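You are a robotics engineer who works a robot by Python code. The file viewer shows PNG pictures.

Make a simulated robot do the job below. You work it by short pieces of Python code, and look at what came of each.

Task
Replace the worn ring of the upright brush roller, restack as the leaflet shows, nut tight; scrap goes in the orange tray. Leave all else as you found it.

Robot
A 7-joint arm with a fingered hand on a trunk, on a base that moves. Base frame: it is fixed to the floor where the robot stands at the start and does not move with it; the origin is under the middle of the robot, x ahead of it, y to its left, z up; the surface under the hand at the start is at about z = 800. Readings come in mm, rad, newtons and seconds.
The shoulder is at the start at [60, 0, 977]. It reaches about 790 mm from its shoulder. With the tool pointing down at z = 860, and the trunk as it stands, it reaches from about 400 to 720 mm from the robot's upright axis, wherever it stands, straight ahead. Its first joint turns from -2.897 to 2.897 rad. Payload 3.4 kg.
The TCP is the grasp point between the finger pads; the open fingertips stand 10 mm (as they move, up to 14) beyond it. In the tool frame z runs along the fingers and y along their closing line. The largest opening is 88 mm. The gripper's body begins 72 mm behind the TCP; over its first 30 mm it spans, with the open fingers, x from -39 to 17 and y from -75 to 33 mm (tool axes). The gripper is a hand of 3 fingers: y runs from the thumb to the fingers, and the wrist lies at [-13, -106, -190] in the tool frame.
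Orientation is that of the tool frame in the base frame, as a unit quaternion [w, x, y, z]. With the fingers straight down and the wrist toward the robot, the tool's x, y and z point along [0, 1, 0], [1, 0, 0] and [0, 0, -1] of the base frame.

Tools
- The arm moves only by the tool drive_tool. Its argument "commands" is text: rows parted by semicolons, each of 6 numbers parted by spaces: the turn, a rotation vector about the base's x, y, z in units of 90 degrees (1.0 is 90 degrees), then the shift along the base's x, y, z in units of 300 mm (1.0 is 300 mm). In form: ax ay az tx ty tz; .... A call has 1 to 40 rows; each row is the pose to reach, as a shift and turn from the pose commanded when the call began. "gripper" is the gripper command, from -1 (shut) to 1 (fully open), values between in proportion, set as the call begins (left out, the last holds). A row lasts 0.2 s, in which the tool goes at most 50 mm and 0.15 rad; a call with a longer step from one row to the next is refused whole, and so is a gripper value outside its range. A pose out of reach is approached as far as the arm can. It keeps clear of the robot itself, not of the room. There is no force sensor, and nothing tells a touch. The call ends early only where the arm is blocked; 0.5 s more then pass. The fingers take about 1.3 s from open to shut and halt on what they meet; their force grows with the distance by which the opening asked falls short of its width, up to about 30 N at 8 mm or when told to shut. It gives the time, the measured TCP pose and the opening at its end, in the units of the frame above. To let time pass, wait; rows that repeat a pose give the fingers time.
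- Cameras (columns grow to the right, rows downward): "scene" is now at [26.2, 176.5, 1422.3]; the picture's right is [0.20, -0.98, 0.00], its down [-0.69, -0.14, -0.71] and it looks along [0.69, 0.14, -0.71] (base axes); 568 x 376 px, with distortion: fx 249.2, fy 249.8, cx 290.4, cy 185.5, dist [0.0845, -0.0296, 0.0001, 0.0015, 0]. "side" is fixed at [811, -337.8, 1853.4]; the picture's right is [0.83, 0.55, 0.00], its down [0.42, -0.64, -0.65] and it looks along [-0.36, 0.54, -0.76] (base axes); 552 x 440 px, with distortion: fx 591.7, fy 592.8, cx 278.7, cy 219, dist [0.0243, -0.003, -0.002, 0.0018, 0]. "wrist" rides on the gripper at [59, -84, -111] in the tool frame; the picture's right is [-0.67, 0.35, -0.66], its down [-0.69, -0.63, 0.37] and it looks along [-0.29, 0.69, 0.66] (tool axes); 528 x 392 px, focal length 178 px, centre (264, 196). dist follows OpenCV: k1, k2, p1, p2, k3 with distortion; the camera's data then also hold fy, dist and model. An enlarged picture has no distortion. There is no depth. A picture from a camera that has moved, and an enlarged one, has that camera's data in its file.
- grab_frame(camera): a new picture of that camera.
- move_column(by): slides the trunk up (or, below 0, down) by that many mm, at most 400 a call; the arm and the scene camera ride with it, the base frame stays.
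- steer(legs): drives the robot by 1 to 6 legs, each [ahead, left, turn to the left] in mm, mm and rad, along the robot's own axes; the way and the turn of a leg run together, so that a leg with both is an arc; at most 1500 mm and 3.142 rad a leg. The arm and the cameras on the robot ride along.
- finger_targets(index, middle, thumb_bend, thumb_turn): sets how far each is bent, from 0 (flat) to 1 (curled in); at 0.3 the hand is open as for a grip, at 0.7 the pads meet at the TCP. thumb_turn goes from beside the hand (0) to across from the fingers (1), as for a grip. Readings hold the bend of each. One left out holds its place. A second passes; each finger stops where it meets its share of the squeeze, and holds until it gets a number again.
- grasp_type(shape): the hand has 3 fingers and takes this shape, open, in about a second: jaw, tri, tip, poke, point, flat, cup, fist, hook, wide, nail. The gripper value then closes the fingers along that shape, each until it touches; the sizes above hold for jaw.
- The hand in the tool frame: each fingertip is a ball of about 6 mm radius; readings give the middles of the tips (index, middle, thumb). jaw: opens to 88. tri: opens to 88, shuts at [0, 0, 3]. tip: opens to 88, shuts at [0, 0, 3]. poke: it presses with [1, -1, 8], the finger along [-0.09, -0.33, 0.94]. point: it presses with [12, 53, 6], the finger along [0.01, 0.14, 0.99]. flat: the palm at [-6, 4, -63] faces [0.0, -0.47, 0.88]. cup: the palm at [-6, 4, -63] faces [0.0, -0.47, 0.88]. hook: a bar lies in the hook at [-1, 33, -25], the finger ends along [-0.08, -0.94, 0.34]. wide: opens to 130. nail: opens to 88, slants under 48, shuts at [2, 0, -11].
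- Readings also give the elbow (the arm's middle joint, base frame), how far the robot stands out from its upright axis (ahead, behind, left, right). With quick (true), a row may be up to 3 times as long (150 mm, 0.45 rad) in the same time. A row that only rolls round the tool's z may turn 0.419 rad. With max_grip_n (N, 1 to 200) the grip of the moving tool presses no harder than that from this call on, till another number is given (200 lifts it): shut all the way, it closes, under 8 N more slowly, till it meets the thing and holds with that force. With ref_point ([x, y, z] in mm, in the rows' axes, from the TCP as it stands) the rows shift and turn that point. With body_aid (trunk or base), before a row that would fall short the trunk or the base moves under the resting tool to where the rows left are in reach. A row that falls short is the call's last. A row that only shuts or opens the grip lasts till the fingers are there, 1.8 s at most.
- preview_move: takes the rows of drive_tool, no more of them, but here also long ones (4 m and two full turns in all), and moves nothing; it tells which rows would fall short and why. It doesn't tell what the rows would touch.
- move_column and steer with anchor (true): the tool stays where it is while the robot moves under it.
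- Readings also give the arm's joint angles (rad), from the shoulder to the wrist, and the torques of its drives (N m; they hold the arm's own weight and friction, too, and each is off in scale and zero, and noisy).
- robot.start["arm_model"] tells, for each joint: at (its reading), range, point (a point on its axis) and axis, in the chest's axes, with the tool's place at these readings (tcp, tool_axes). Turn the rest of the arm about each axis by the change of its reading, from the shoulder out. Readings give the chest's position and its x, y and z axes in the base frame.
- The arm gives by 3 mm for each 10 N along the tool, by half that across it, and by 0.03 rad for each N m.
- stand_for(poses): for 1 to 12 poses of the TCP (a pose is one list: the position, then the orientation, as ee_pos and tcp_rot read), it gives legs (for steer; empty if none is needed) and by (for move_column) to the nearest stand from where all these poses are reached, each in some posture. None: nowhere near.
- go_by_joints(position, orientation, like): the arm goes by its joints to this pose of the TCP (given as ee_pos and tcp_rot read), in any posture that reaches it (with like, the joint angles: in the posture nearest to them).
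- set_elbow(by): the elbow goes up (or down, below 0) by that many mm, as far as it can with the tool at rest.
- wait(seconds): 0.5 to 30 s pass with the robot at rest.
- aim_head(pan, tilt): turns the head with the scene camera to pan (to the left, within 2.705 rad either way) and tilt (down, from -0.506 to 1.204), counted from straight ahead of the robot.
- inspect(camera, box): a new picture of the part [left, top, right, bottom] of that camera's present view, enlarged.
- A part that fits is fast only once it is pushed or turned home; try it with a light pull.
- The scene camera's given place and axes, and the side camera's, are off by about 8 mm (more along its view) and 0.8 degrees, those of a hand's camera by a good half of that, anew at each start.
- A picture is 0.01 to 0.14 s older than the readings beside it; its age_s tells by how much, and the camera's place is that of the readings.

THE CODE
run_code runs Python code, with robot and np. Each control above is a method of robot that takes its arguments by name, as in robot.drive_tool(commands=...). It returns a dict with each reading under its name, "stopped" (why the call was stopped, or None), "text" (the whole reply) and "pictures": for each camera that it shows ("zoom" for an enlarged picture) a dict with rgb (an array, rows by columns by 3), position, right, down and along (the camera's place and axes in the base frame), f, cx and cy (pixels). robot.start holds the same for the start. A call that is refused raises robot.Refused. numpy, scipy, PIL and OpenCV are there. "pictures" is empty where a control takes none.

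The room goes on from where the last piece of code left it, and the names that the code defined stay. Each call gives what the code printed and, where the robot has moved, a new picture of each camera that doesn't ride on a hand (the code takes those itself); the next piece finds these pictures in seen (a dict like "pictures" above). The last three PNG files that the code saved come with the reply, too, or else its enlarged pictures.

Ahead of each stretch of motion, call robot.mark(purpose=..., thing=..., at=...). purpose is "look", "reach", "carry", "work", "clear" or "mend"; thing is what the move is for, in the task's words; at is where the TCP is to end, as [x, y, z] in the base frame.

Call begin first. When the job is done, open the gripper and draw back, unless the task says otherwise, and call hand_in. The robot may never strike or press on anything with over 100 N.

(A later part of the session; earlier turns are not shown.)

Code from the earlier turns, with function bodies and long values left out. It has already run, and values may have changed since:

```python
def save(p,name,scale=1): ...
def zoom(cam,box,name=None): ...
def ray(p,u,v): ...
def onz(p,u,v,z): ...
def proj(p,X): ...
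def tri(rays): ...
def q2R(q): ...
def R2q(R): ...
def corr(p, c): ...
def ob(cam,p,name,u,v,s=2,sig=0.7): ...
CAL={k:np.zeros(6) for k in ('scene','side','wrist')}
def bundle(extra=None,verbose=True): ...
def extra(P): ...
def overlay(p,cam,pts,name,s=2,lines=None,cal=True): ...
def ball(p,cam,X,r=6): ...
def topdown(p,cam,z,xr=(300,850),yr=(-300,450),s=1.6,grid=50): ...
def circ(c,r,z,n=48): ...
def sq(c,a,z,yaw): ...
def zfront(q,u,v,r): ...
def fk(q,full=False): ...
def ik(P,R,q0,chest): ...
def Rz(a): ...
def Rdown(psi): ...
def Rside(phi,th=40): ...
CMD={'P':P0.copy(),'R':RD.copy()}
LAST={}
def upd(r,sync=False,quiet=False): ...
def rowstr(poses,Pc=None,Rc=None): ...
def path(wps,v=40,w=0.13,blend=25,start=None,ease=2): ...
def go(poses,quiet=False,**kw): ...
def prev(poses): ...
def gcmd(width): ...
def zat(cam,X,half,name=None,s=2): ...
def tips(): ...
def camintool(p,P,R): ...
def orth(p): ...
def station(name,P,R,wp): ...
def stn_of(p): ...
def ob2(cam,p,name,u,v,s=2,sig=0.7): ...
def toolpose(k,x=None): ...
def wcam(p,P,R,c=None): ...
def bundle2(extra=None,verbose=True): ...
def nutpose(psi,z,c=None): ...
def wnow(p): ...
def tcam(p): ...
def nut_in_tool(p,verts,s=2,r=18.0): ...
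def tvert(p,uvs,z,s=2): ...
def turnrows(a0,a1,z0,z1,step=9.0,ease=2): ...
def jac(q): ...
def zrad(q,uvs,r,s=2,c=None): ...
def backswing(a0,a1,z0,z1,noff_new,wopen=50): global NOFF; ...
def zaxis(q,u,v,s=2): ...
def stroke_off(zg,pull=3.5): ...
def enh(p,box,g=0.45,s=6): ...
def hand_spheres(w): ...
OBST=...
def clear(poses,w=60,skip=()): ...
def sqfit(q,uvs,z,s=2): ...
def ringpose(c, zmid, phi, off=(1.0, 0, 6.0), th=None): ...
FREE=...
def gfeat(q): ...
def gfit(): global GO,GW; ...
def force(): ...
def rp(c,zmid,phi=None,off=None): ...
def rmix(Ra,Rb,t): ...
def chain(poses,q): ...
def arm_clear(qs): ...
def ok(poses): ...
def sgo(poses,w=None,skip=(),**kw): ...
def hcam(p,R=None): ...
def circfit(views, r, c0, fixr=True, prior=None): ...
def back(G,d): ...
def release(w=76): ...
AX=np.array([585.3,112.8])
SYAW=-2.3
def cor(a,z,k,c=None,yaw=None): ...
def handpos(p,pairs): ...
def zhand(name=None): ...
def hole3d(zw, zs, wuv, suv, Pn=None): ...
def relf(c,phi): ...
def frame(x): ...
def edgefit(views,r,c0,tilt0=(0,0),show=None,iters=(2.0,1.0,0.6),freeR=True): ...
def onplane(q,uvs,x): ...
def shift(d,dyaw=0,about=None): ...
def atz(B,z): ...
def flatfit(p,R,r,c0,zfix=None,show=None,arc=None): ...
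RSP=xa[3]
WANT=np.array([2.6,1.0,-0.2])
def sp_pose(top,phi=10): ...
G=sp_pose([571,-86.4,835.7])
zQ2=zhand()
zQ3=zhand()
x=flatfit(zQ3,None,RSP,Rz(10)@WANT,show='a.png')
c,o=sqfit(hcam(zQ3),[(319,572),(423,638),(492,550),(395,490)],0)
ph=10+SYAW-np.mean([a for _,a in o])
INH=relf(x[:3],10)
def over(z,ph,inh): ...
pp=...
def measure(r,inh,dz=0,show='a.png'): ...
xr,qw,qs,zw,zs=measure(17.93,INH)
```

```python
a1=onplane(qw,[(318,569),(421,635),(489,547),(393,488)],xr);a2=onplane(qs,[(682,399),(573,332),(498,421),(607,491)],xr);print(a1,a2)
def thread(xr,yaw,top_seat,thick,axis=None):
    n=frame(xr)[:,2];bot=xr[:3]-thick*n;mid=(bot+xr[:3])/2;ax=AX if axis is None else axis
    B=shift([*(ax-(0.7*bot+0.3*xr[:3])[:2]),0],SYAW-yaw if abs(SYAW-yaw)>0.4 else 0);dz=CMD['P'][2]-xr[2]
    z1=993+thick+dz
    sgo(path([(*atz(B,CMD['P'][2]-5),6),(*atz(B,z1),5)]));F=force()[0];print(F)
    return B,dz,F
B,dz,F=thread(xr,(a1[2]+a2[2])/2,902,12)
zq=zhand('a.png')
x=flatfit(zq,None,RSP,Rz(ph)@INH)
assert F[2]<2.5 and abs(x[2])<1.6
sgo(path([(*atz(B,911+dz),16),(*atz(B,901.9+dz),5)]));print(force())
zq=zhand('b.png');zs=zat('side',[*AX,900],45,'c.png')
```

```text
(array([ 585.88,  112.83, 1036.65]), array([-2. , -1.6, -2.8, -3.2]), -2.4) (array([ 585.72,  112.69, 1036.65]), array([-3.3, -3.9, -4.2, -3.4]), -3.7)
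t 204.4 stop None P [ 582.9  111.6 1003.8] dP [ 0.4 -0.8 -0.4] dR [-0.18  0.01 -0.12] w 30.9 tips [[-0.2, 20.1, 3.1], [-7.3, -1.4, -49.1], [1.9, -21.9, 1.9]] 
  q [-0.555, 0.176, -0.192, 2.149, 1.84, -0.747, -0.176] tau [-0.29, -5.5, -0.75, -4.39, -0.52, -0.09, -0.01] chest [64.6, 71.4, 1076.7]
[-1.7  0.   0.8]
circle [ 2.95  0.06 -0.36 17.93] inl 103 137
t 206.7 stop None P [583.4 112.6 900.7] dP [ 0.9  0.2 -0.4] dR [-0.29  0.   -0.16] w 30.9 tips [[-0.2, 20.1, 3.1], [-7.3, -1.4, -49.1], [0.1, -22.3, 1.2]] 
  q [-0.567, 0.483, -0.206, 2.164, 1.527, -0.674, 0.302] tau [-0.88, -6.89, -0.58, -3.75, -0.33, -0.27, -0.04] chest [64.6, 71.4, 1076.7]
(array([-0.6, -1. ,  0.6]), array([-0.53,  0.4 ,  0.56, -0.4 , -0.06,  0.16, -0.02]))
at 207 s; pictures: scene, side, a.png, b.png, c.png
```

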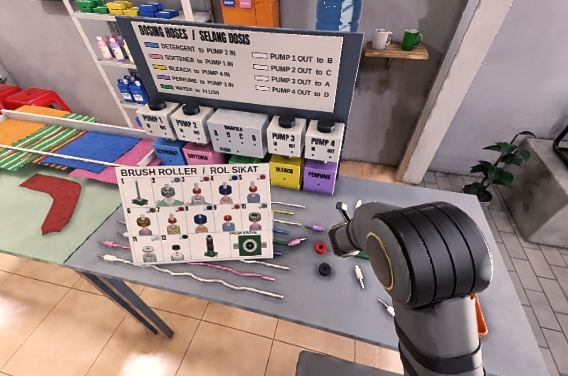

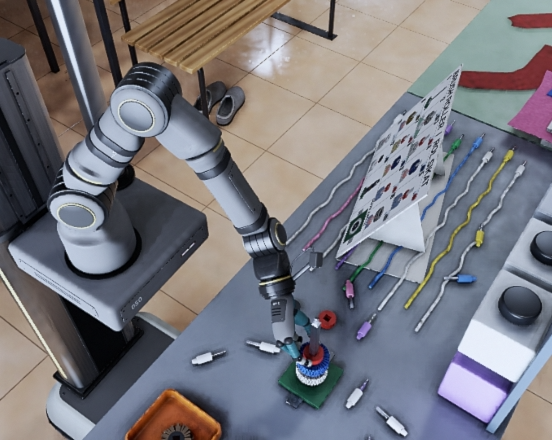

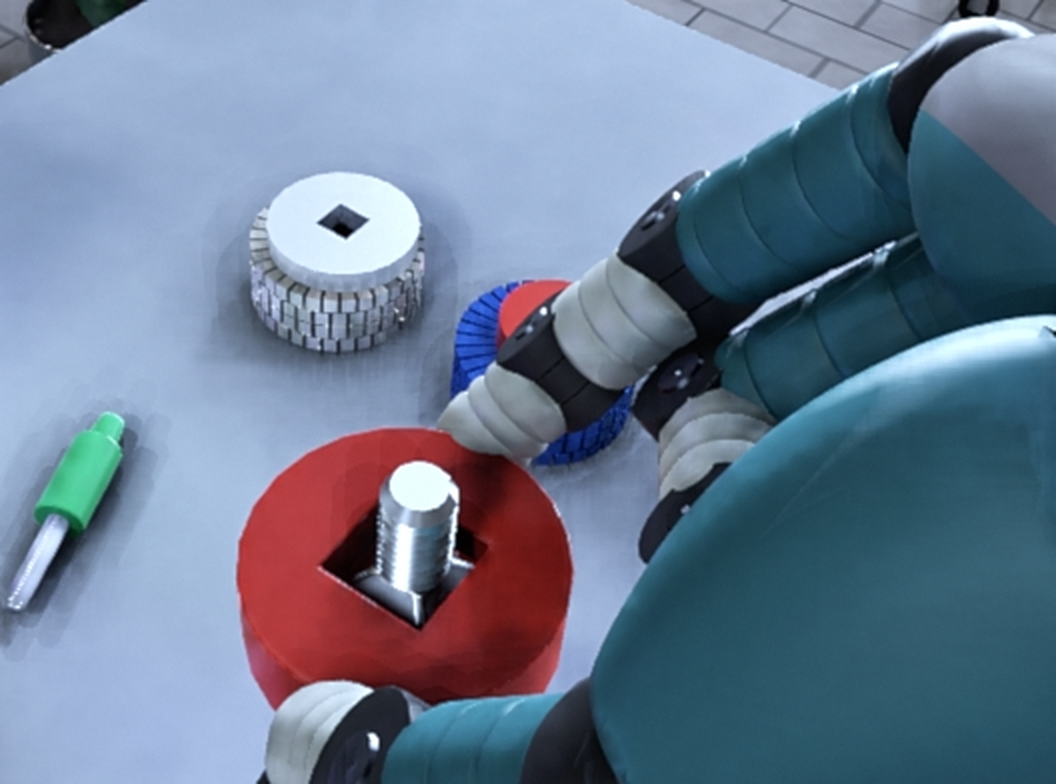

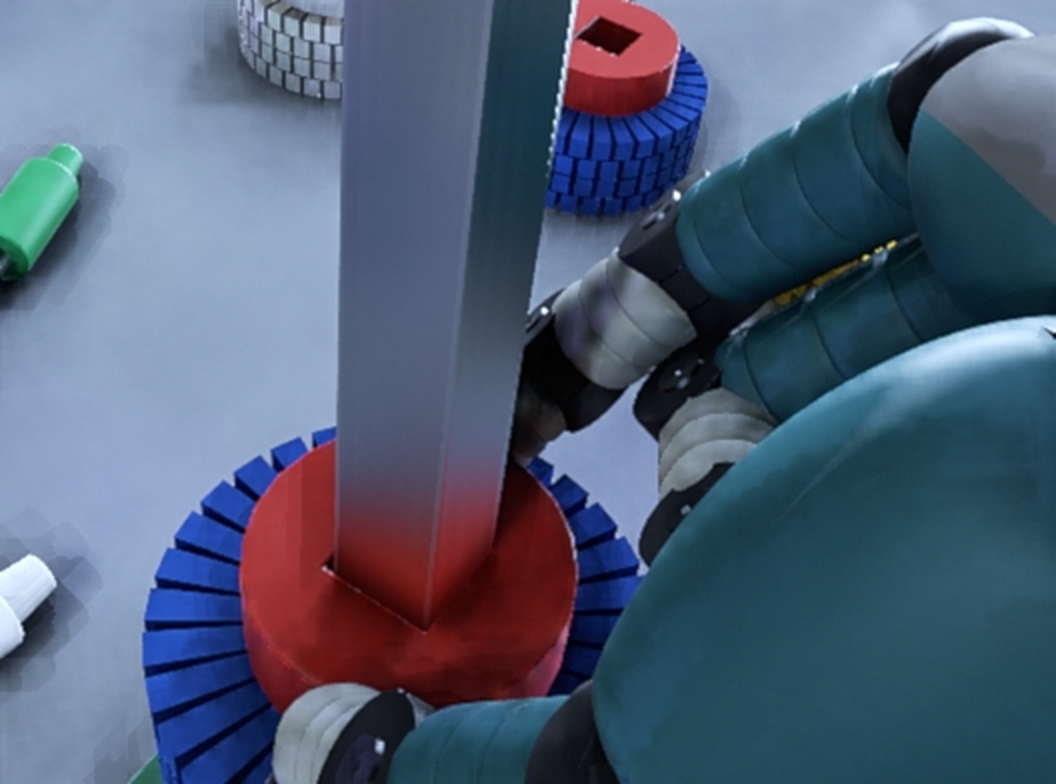

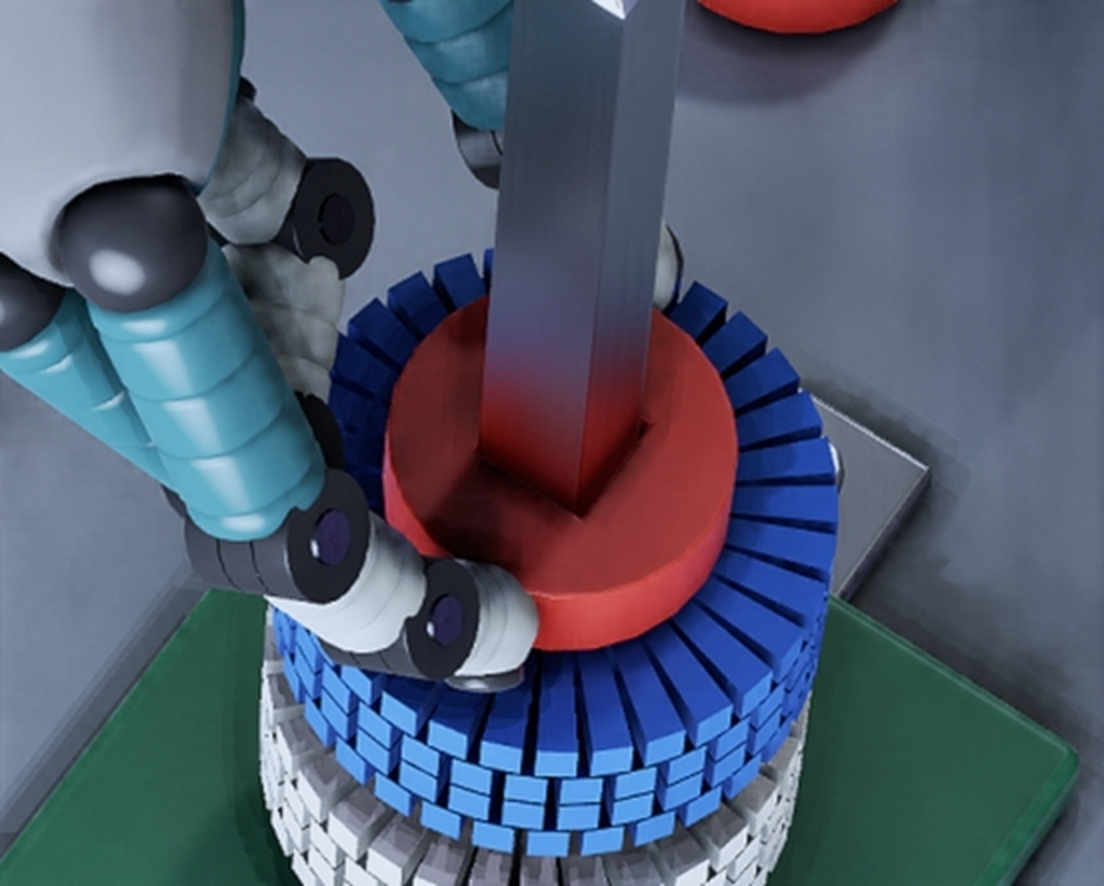

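```python
RWANT=np.array([0.5,0.2,6.2]);RH=14.29
def r_pose(top,phi=10): return (np.array(top,float)-Rz(phi)@RWANT,Rside(phi))
def leave_and_go(G,w,thing,nxt,shape,via=None,hover=(-8,-2,45)):
    cur=(CMD['P'].copy(),CMD['R'].copy())
    robot.mark(purpose='clear',thing=thing,at=list(back(cur,85)[0]))
    release(w)
    b=back(cur,85)
    pp=path([(*back(cur,25),20),b]+(via(b) if via else [])+[(G[0]+hover,G[1])],v=40)
    clear(pp[2:],w);assert ok(pp)
    robot.mark(purpose='reach',thing=nxt,at=list(G[0]))
    go(pp)
    if shape: upd(robot.grasp_type(shape=shape),quiet=True)
    FREE.append((LAST['joint angles'],LAST['joint torques']))
OBST['sp']=('cyl',585.3,112.8,18,902);OBST['yellow']=('cyl',574,-85,29,824)
G=r_pose([574.3,-84.8,823.7])
leave_and_go(G,48,'spacer','yellow ring','jaw',via=lambda b:[([538,10,930],G[1])])
zR1=zat('wrist',[574,-85,824],45);x=flatfit(zR1,None,RH,np.array([574.3,-84.8,823.7])-CMD['P'],show='a.png');print(x[:3]+CMD['P'])
```

```text
clear {'table': (48.7, 8, 1), 'roller': (37.8, 0, 1), 'stud': (25.0, 0, 0), 'blue': (54.5, 8, 0), 'yellow': (23.7, 8, 1), 'tf': (48.4, 8, 4), 'tl': (49.0, 8, 9), 'sp': (34.8, 0, 1)}
t 211.1 stop None P [565.9 -86.4 862. ] dP [ 0.1  0.7 -0.5] dR [-0.04 -0.29  0.24] w 46.9 tips [[-0.2, 29.6, 2.8], [-7.3, -3.1, -39.9], [0.1, -29.5, 2.1]] 
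  q [-0.054, 0.581, -0.312, 2.248, 0.515, -0.543, 0.935] tau [-0.43, -7.22, -1.69, -2.87, 0.08, -0.61, -0.08] chest [64.9, 71.1, 1076.7]
circle [  7.95   1.76 -38.39  14.29] inl 147 156
[573.79545399 -85.3219014  824.11037867]
at 212 s; pictures: scene, side, a.png
```

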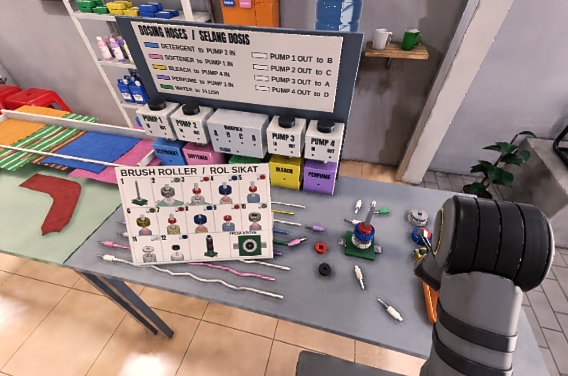

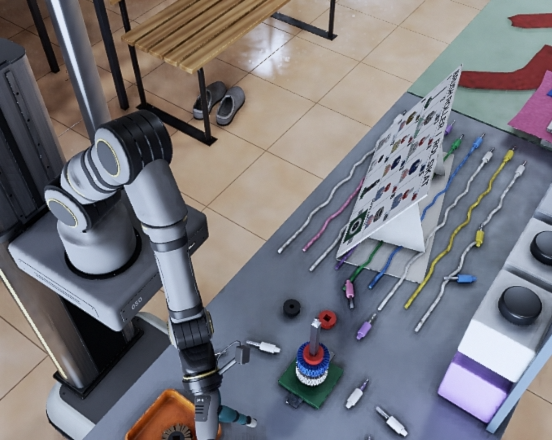

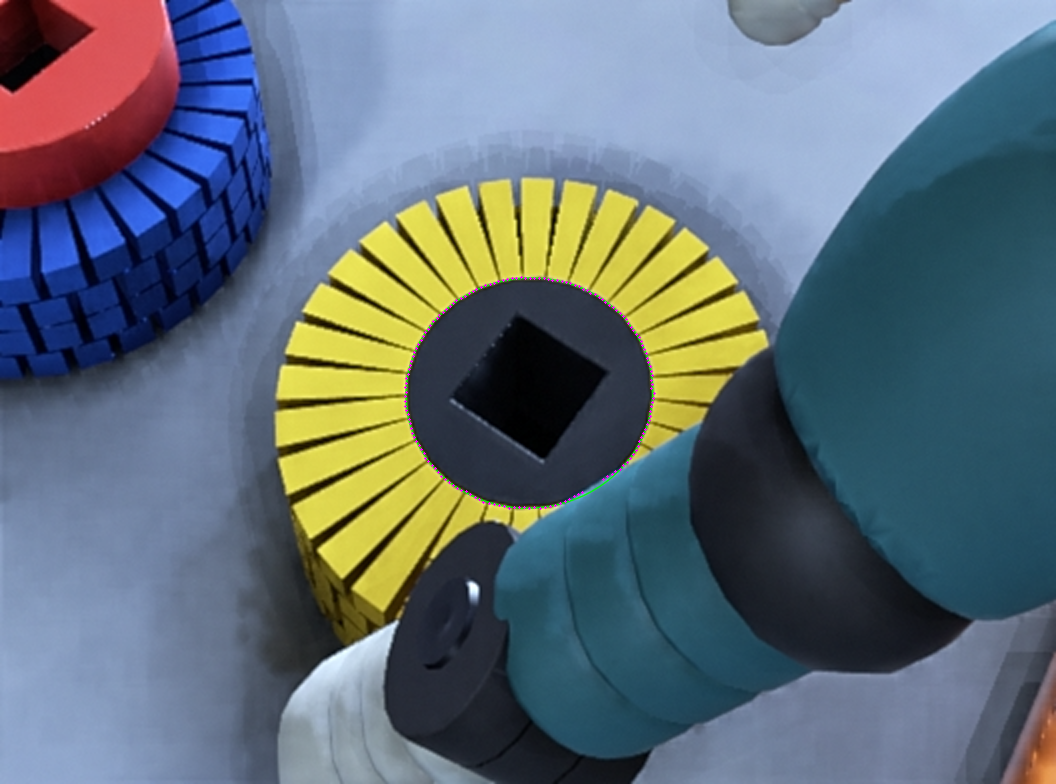

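```python
c,o=sqfit(hcam(zR1),[(450,399),(543,463),(610,373),(518,311)],x[2]);print(o);yaw0=np.mean([a for _,a in o])
def pick(top,want,r,wopen,grip,phi=10,show='a.png'):
    G=(np.array(top,float)-Rz(phi)@want,Rside(phi))
    sgo(path([(G[0]+[0,0,14],G[1],16),(*G,7)]),gripper=gcmd(wopen),quiet=True)
    z=zhand();x=flatfit(z,None,r,Rz(phi)@want);d=relf(x[:3],phi)-want;print('off',d)
    assert np.abs(d).max()<2.5
    if np.abs(d).max()>0.9: go([(CMD['P']+Rz(phi)@d,CMD['R'])],quiet=True)
    go([(CMD['P'],CMD['R'])],gripper=-1,max_grip_n=grip);print(force())
    z=zhand();x=flatfit(z,None,r,Rz(phi)@want,show=show);print('in hand',relf(x[:3],phi))
    return z,x
zR2,x=pick([574.0,-85.2,823.9],RWANT,RH,74,14)
```

```text
[(13.19, -2.4), (13.35, -2.6), (13.63, -3.5), (13.62, -0.7)]
circle [ 0.21  0.3   5.52 14.29] inl 152 160
off [-0.24  0.06 -0.68]
t 215.2 stop None P [573.5 -86.1 817.4] dP [-0.  -0.6 -0.3] dR [-0.18 -0.31  0.3 ] w 51.9 tips [[4.8, 30.3, 2.2], [-9.1, 30.7, 3.1], [-0.1, -33.0, 3.1]] 
  q [-0.047, 0.761, -0.286, 2.162, 0.485, -0.614, 1.03] tau [-0.33, -8.36, -1.83, -2.25, 0.05, -0.6, -0.05] chest [65.0, 71.1, 1076.2]
(array([ 1.2, -0.2, -1. ]), array([ 0.02, -0.06, -0.17,  0.27,  0.09, -0.07, -0.03]))
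circle [-0.41  0.64  5.95 14.29] inl 153 160
in hand [-0.29  0.71  5.95]
at 215 s; pictures: scene, side, a.png
```

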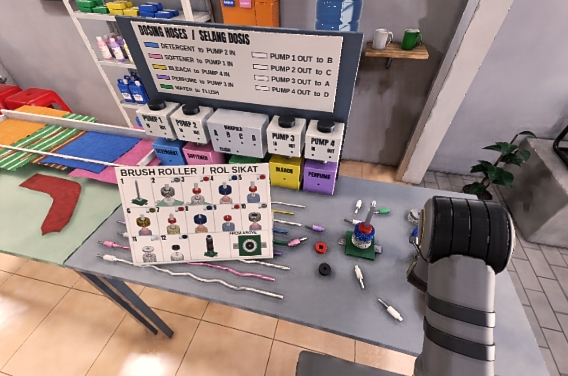

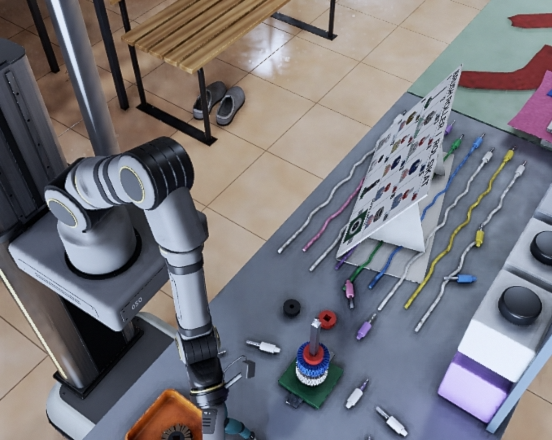

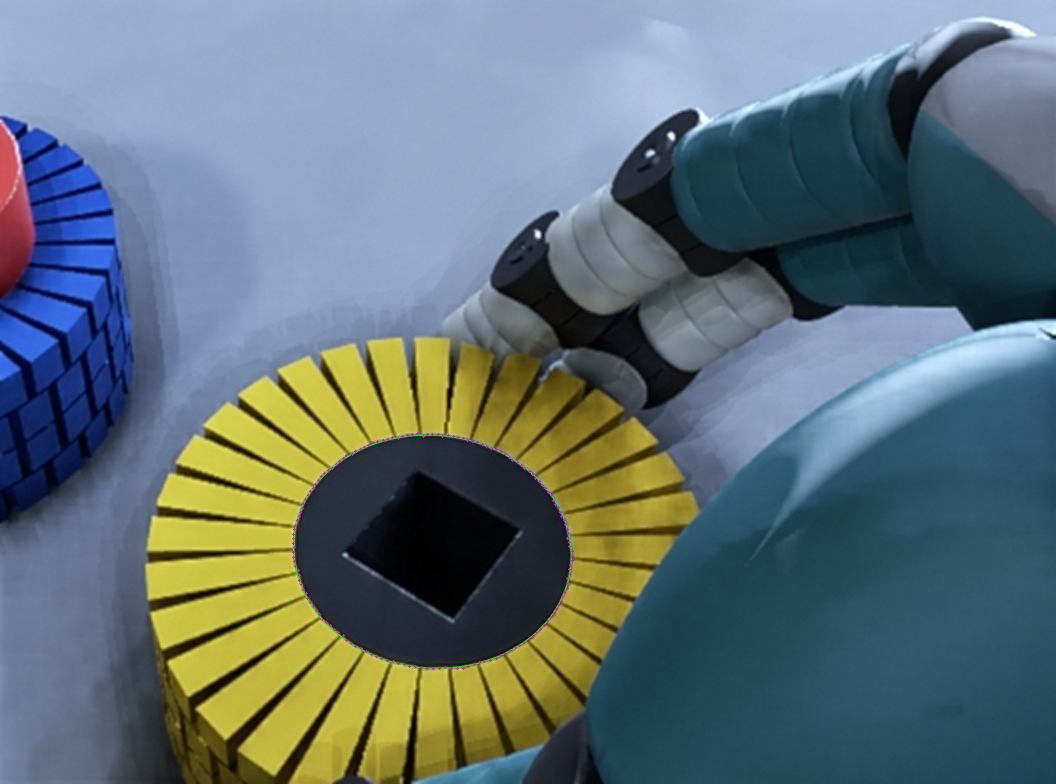

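```python
c,o=sqfit(hcam(zR2),[(341,554),(453,624),(526,532),(417,469)],x[2]);print(o)
ph=10+SYAW-np.mean([a for _,a in o]);INH=relf(x[:3],10);print(ph)
OBST.pop('yellow')
robot.mark(purpose='carry',thing='yellow ring',at=list(over(926,ph,INH)[0]))
pp=path([(CMD['P']+[0,0,35],CMD['R'],18),(np.array([580,0,1056.]),Rside(ph)),over(1064,ph,INH),(*over(1048,ph,INH),10)],v=42)
sgo(pp,52)
xr,qw,qs,zw,zs=measure(RH,INH)
```

```text
[(13.72, -2.9), (13.58, -3.4), (13.83, -2.7), (13.55, -2.9)]
10.675
clear {'table': (8.3, 0, 1), 'stud': (22.4, 13, 1), 'blue': (40.8, 1, 0), 'tf': (23.3, 0, 8), 'tl': (25.4, 0, 10), 'tr': (49.6, 0, 6)}
t 218.6 stop None P [ 584.3  111.3 1042.2] dP [-1.4 -0.9  0.2] dR [-0.04  0.07 -0.19] w 51.1 tips [[5.7, 30.4, 3.2], [-9.1, 30.7, 3.1], [0.2, -33.8, 3.6]] 
  q [-0.735, 0.112, -0.377, 2.086, 1.984, -0.796, -0.351] tau [-0.52, -5.09, -0.7, -4.4, -0.55, -0.04, 0.0] chest [64.7, 71.4, 1076.2]
centre [ 584.85  112.89 1048.09] lean (deg toward +x,+y) [-1.6 -0.3] r 14.27 inl 138 209
at 219 s; pictures: scene, side, a.png, b.png, c.png
```

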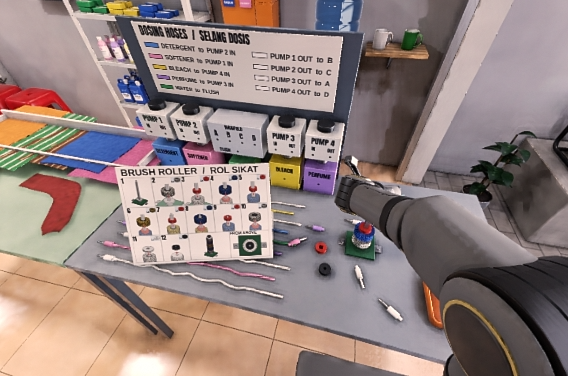

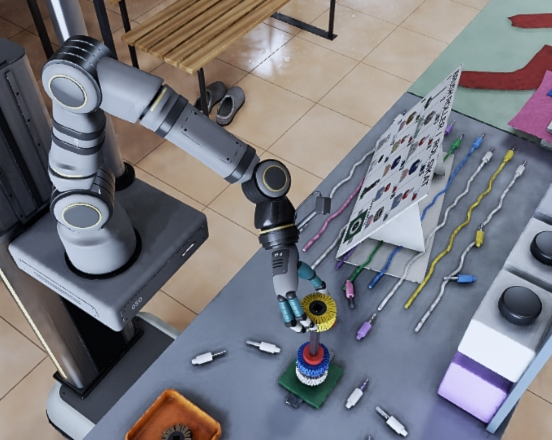

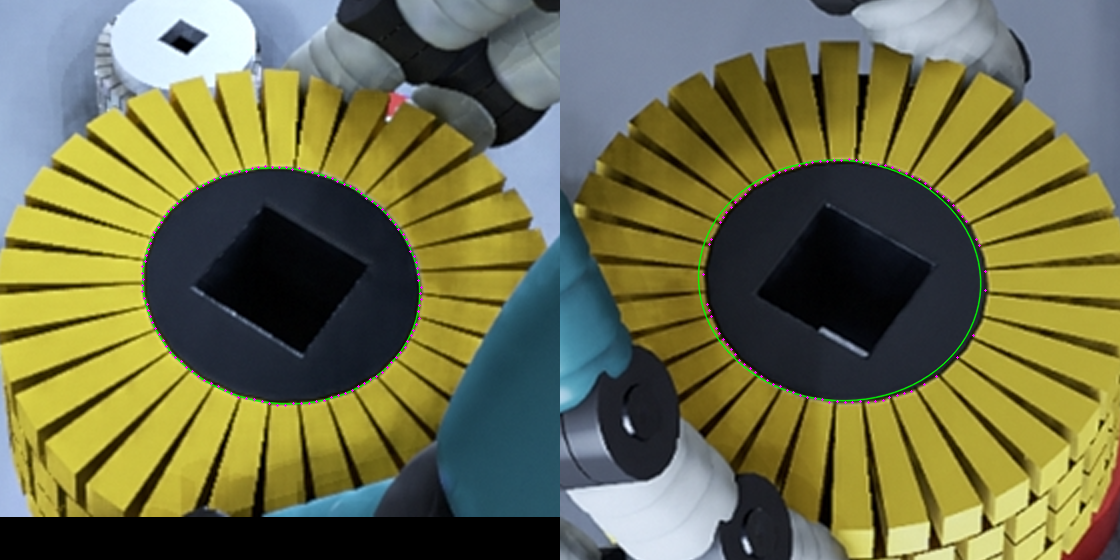

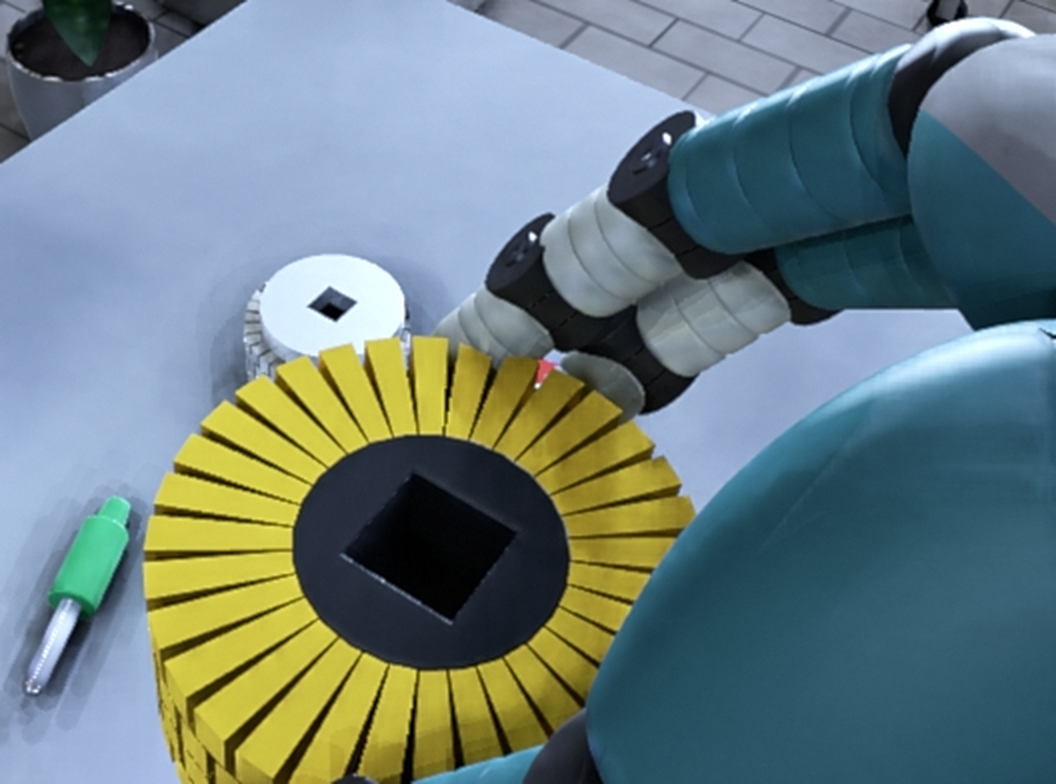

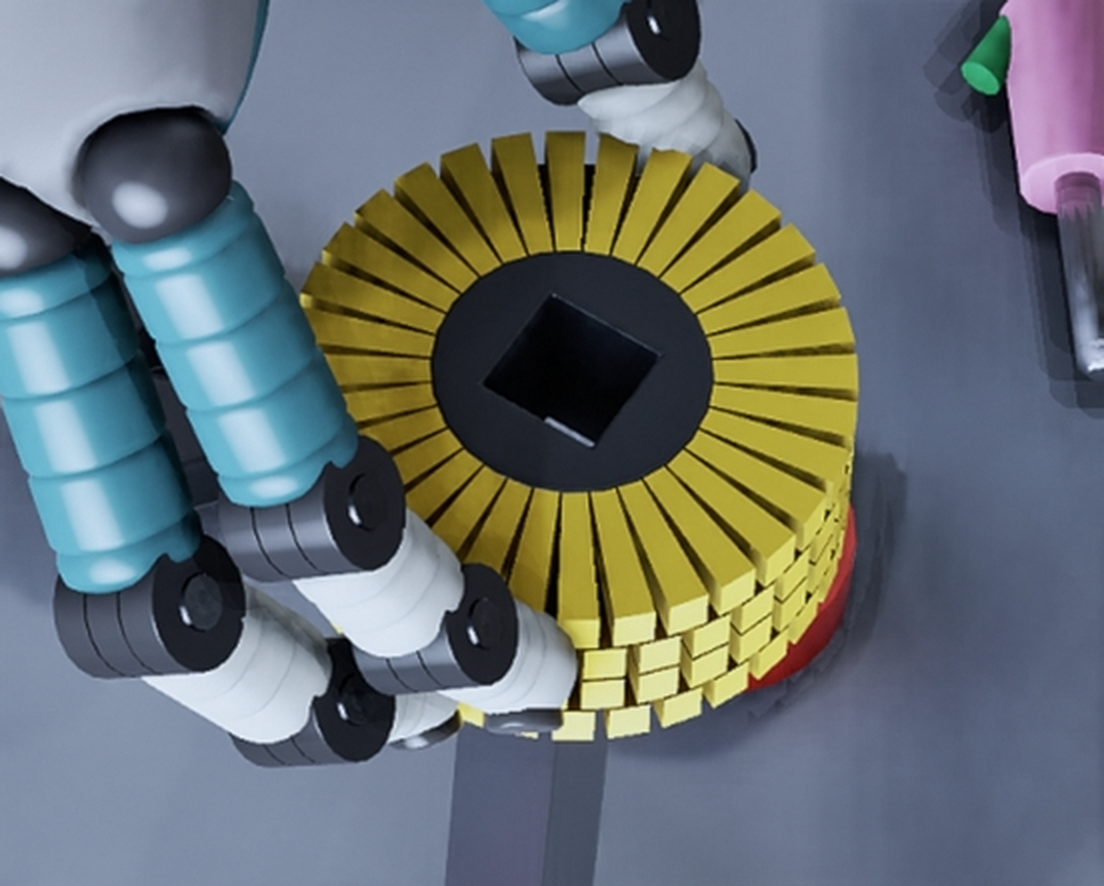

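```python
xs=edgefit([(qs,zs)],RH,[585.3,113,1048.2]);xw=edgefit([(qw,zw)],RH,xr[:3])
xr=xs.copy();xr[3:5]=(xs[3:5]+xw[3:5])/2
a1=onplane(qw,[(340,555),(452,625),(520,533),(414,470)],xw);a2=onplane(qs,[(664,354),(554,293),(480,383),(593,449)],xr);print(a1,a2)
B,dz,F=thread(xr,(a1[2]+a2[2])/2,926,24)
zq=zhand('a.png');x=flatfit(zq,None,RH,Rz(ph)@INH)
assert F[2]<2.5 and abs(x[2]-INH[2])<1.2
sgo(path([(*atz(B,935+dz),16),(*atz(B,925.8+dz),5)]));print(force())
zs=zat('side',[*AX,915],50,'c.png')
```

```text
centre [ 585.5   113.06 1048.2 ] lean (deg toward +x,+y) [-1.2 -0.4] r 14.32 inl 122 122
centre [ 584.8   112.87 1048.09] lean (deg toward +x,+y) [-1.5 -0.7] r 14.29 inl 119 122
(array([ 584.85,  112.84, 1048.09]), array([-1.6, -1.2, -2. , -1.8]), -1.7) (array([ 585.51,  113.2 , 1048.2 ]), array([-1.2, -3.5, -2.3, -1.5]), -2.1)
t 220.6 stop None P [ 584.   111.9 1011.1] dP [-1.1  0.2  0.3] dR [ 0.22 -0.05  0.15] w 51.2 tips [[5.3, 29.8, 4.7], [-9.1, 30.7, 3.1], [0.2, -33.8, 3.6]] 
  q [-0.731, 0.178, -0.379, 2.126, 1.913, -0.744, -0.223] tau [-0.25, -5.34, -0.95, -4.25, -0.49, -0.15, -0.01] chest [64.8, 71.4, 1076.2]
[-0.8  0.2  0.5]
circle [-0.44  1.03  6.32 14.29] inl 135 160
t 222.9 stop None P [584.2 111.7 919.3] dP [-0.9 -0.  -0.3] dR [ 0.11 -0.06  0.11] w 50.9 tips [[5.5, 30.4, 3.0], [-9.4, 31.0, 3.9], [0.2, -33.8, 3.6]] 
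  q [-0.775, 0.459, -0.433, 2.15, 1.691, -0.604, 0.182] tau [-0.27, -7.32, -1.61, -3.28, -0.29, -0.34, -0.07] chest [65.7, 70.4, 1075.6]
(array([ 0.9, -0.1, -0.5]), array([ 0.08, -0.53, -0.01,  0.25, -0.01,  0.04, -0.05]))
at 223 s; pictures: scene, side, a.png, c.png
```

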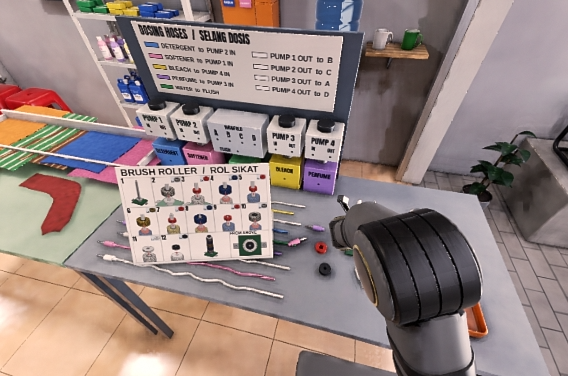

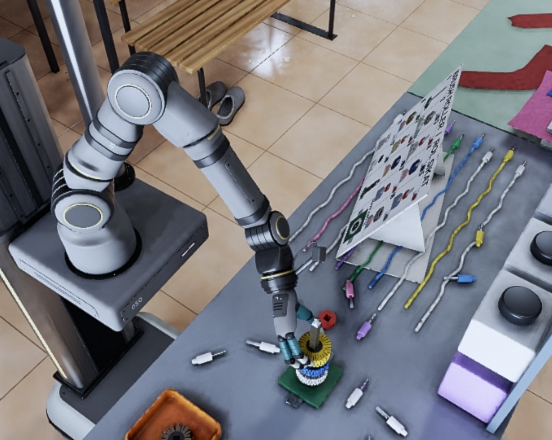

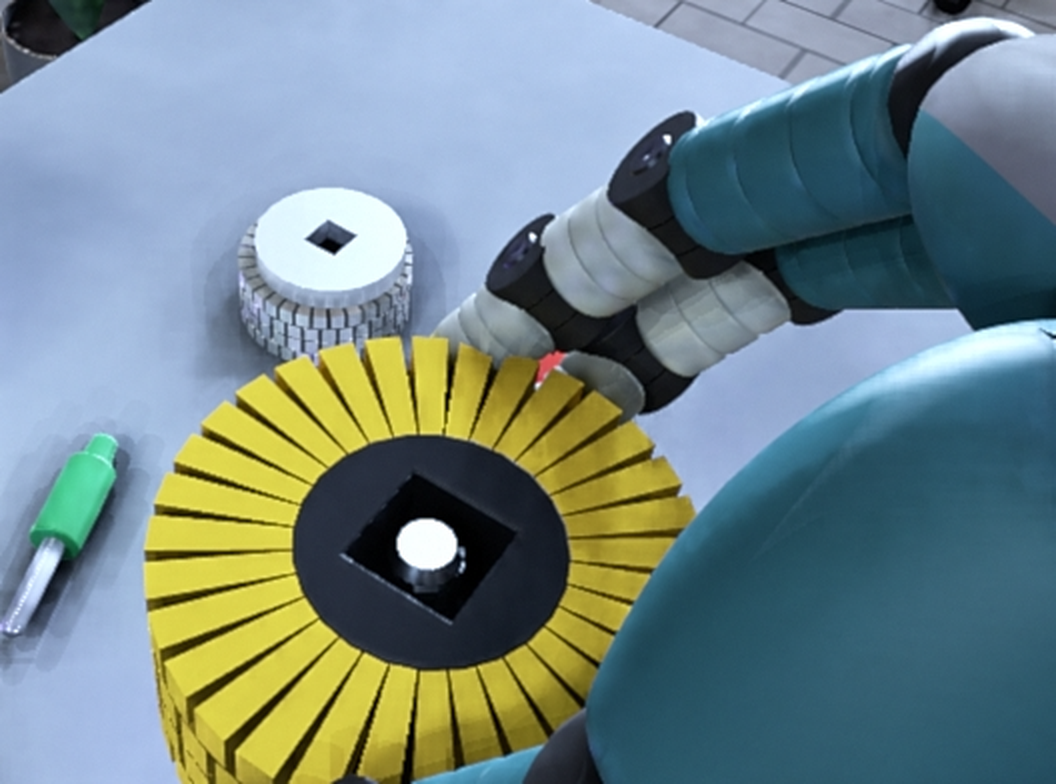

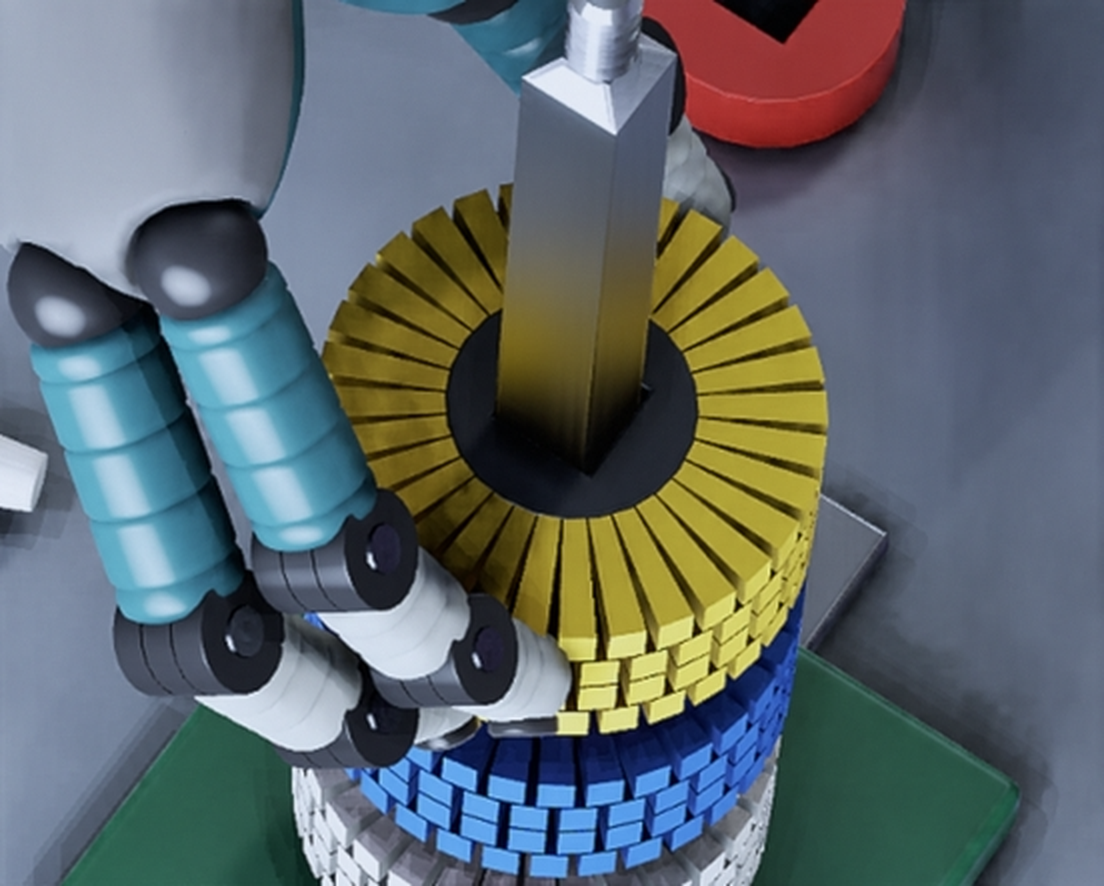

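```python
OBST['roller']=('cyl',585.3,112.8,29,926);OBST.pop('sp',None)
SPC=np.array([652.3,-84.2,835.7]);G=sp_pose(SPC)
leave_and_go(G,74,'yellow ring','spacer on the blue ring','tip',via=lambda b:[([545,5,960],G[1])])
zU1=zat('wrist',SPC,45);x=flatfit(zU1,None,RSP,SPC-CMD['P'],show='a.png');top=x[:3]+CMD['P'];print(top)
zs=zat('side',[*AX,915],50,'b.png')
```

```text
clear {'roller': (28.9, 0, 1), 'stud': (34.9, 0, 0), 'blue': (34.0, 9, 1)}
t 227.0 stop None P [643.7 -88.1 880.4] dP [ 1.8 -0.5 -0.5] dR [ 0.09 -0.03  0.16] w 75.6 tips [[5.1, 42.5, 3.2], [-9.5, 42.8, 4.1], [-0.4, -43.7, 3.0]] 
  q [-0.18, 0.7, -0.435, 1.943, 0.757, -0.312, 0.764] tau [0.03, -8.44, -2.0, -3.67, -0.14, -0.64, -0.02] chest [66.1, 69.9, 1075.6]
circle [  9.27   4.48 -43.84  17.93] inl 104 131
[651.1790913  -83.15234823 837.05815533]
at 228 s; pictures: scene, side, a.png, b.png
```

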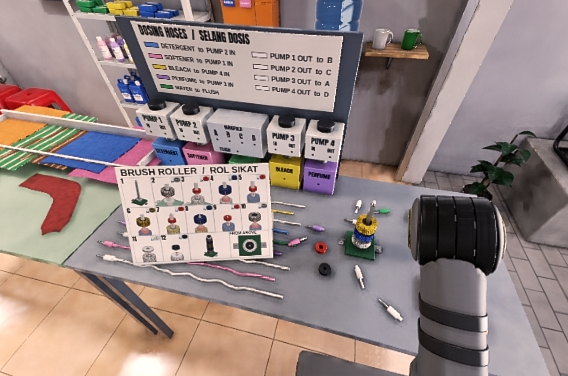

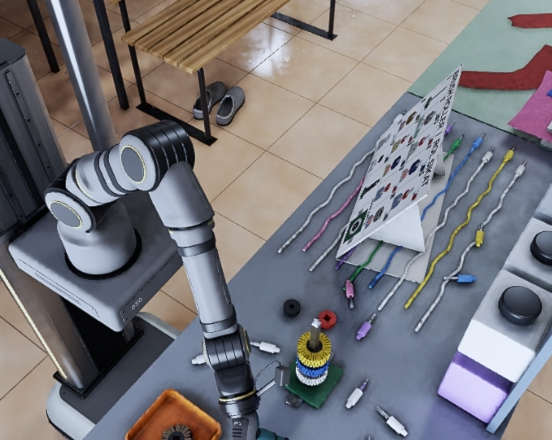

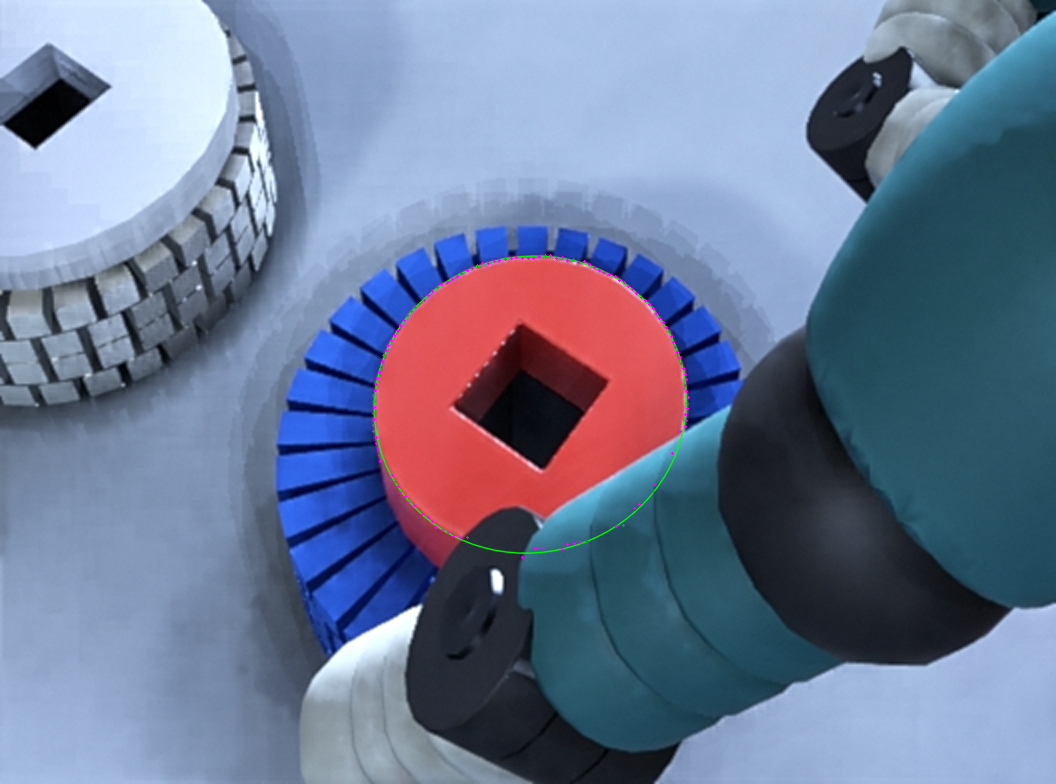

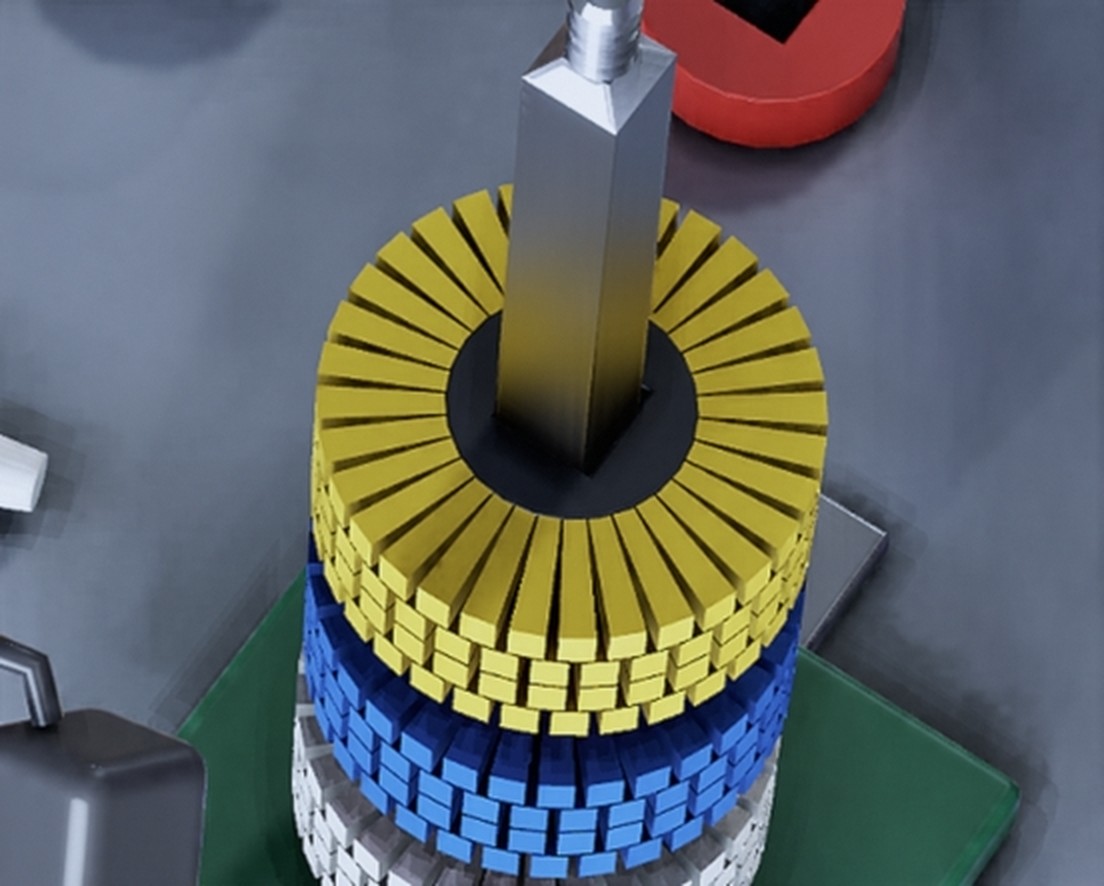

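```python
zU2,x=pick([651.7,-83.7,836.2],WANT,RSP,49,9)
```

```text
circle [ 2.07  0.72  0.14 17.93] inl 130 154
off [-0.43 -0.65  0.34]
t 231.0 stop None P [649.8 -86.2 836.3] dP [ 0.5 -1.1 -0.1] dR [-0.12 -0.05 -0.27] w 30.0 tips [[-0.2, 21.2, 3.5], [-7.4, -3.4, -43.0], [0.1, -22.5, 2.9]] 
  q [-0.127, 0.843, -0.361, 1.864, 0.735, -0.382, 0.829] tau [-0.47, -9.62, -2.22, -3.27, -0.01, -0.6, -0.04] chest [66.1, 70.0, 1075.6]
(array([ 0.8, -0.3, -0.8]), array([-0.12, -0.14, -0.06,  0.05,  0.08, -0.07, -0.02]))
circle [ 2.28  1.06  0.46 17.93] inl 101 132
in hand [2.43 0.65 0.46]
at 231 s; pictures: scene, side, a.png
```

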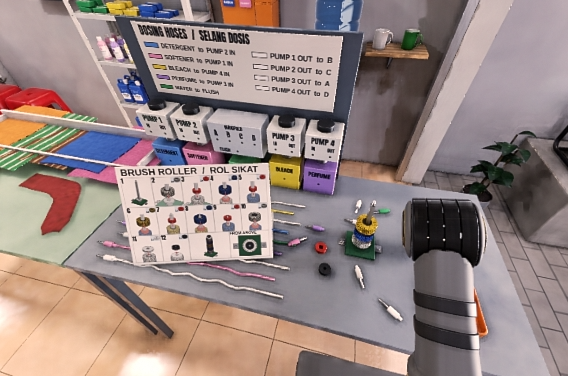

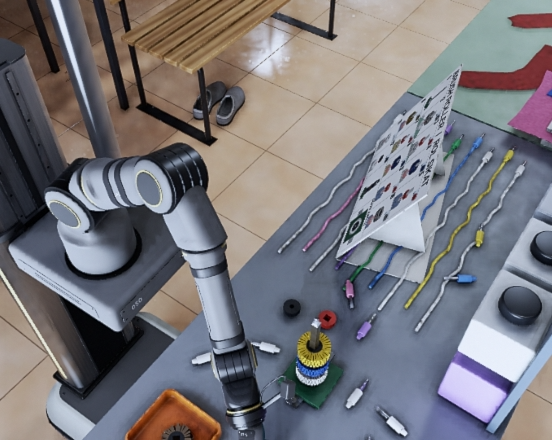

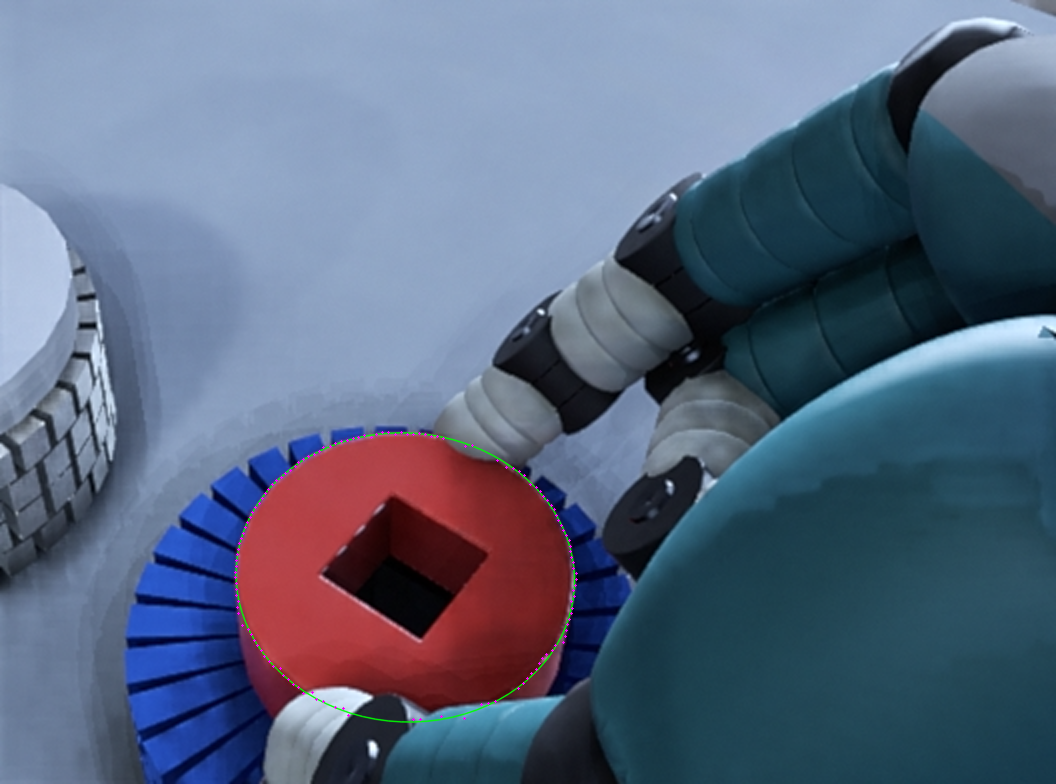

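```python
def measure(r,inh,ph):
    zw=zhand('b.png');zs=zat('side',CMD['P']+[0,0,-8],45,'c.png')
    Pn=np.array(LAST['ee_pos'])*0.4+0.6*(CMD['P']+[0.3,0.6,0.3]);Rn=q2R(LAST['tcp_rot'])
    qw=wcam(zw,Pn,Rn);qs=corr(zs,CAL['side'])
    xw=edgefit([(qw,zw)],r,Pn+Rz(ph)@inh);xs=edgefit([(qs,zs)],r,xw[:3],show='a.png')
    xr=xs.copy();xr[3:5]=(xs[3:5]+xw[3:5])/2
    return xr,xw,qw,qs
c,o=sqfit(hcam(zU2),[(318,576),(421,642),(489,554),(392,494)],x[2]);print(o)
ph=10+SYAW-np.mean([a for _,a in o]);INH=relf(x[:3],10);print(ph)
robot.mark(purpose='carry',thing='spacer',at=list(over(938,ph,INH)[0]))
pp=path([(CMD['P']+[0,0,35],CMD['R'],18),(np.array([615,5,1052.]),Rside(ph)),over(1052,ph,INH),(*over(1036,ph,INH),10)],v=42)
sgo(pp,32,skip=('blue',))
xr,xw,qw,qs=measure(RSP,INH,ph)
```

```text
[(13.16, -3.4), (13.05, -2.9), (12.97, -4.4), (13.27, -3.7)]
11.3
clear {'table': (26.8, 0, 1), 'stud': (11.1, 13, 1), 'white': (43.9, 0, 0)}
t 235.0 stop None P [ 582.5  112.1 1033.5] dP [-0.5  0.4 -2. ] dR [-0.06  0.03 -0.08] w 29.6 tips [[0.9, 20.4, 4.1], [-7.5, -2.2, -48.7], [0.1, -22.7, 2.2]] 
  q [-1.618, 1.258, -1.758, 2.112, 1.023, 0.667, 1.185] tau [-0.05, -6.05, -5.69, -2.2, -0.04, -0.65, -0.06] chest [65.7, 70.7, 1075.1]
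centre [ 585.75  113.37 1035.36] lean (deg toward +x,+y) [-0.4 -0.1] r 17.67 inl 85 107
centre [ 586.12  112.72 1035.36] lean (deg toward +x,+y) [-0.3  0.6] r 17.77 inl 88 109
at 235 s; pictures: scene, side, b.png, c.png, a.png
```

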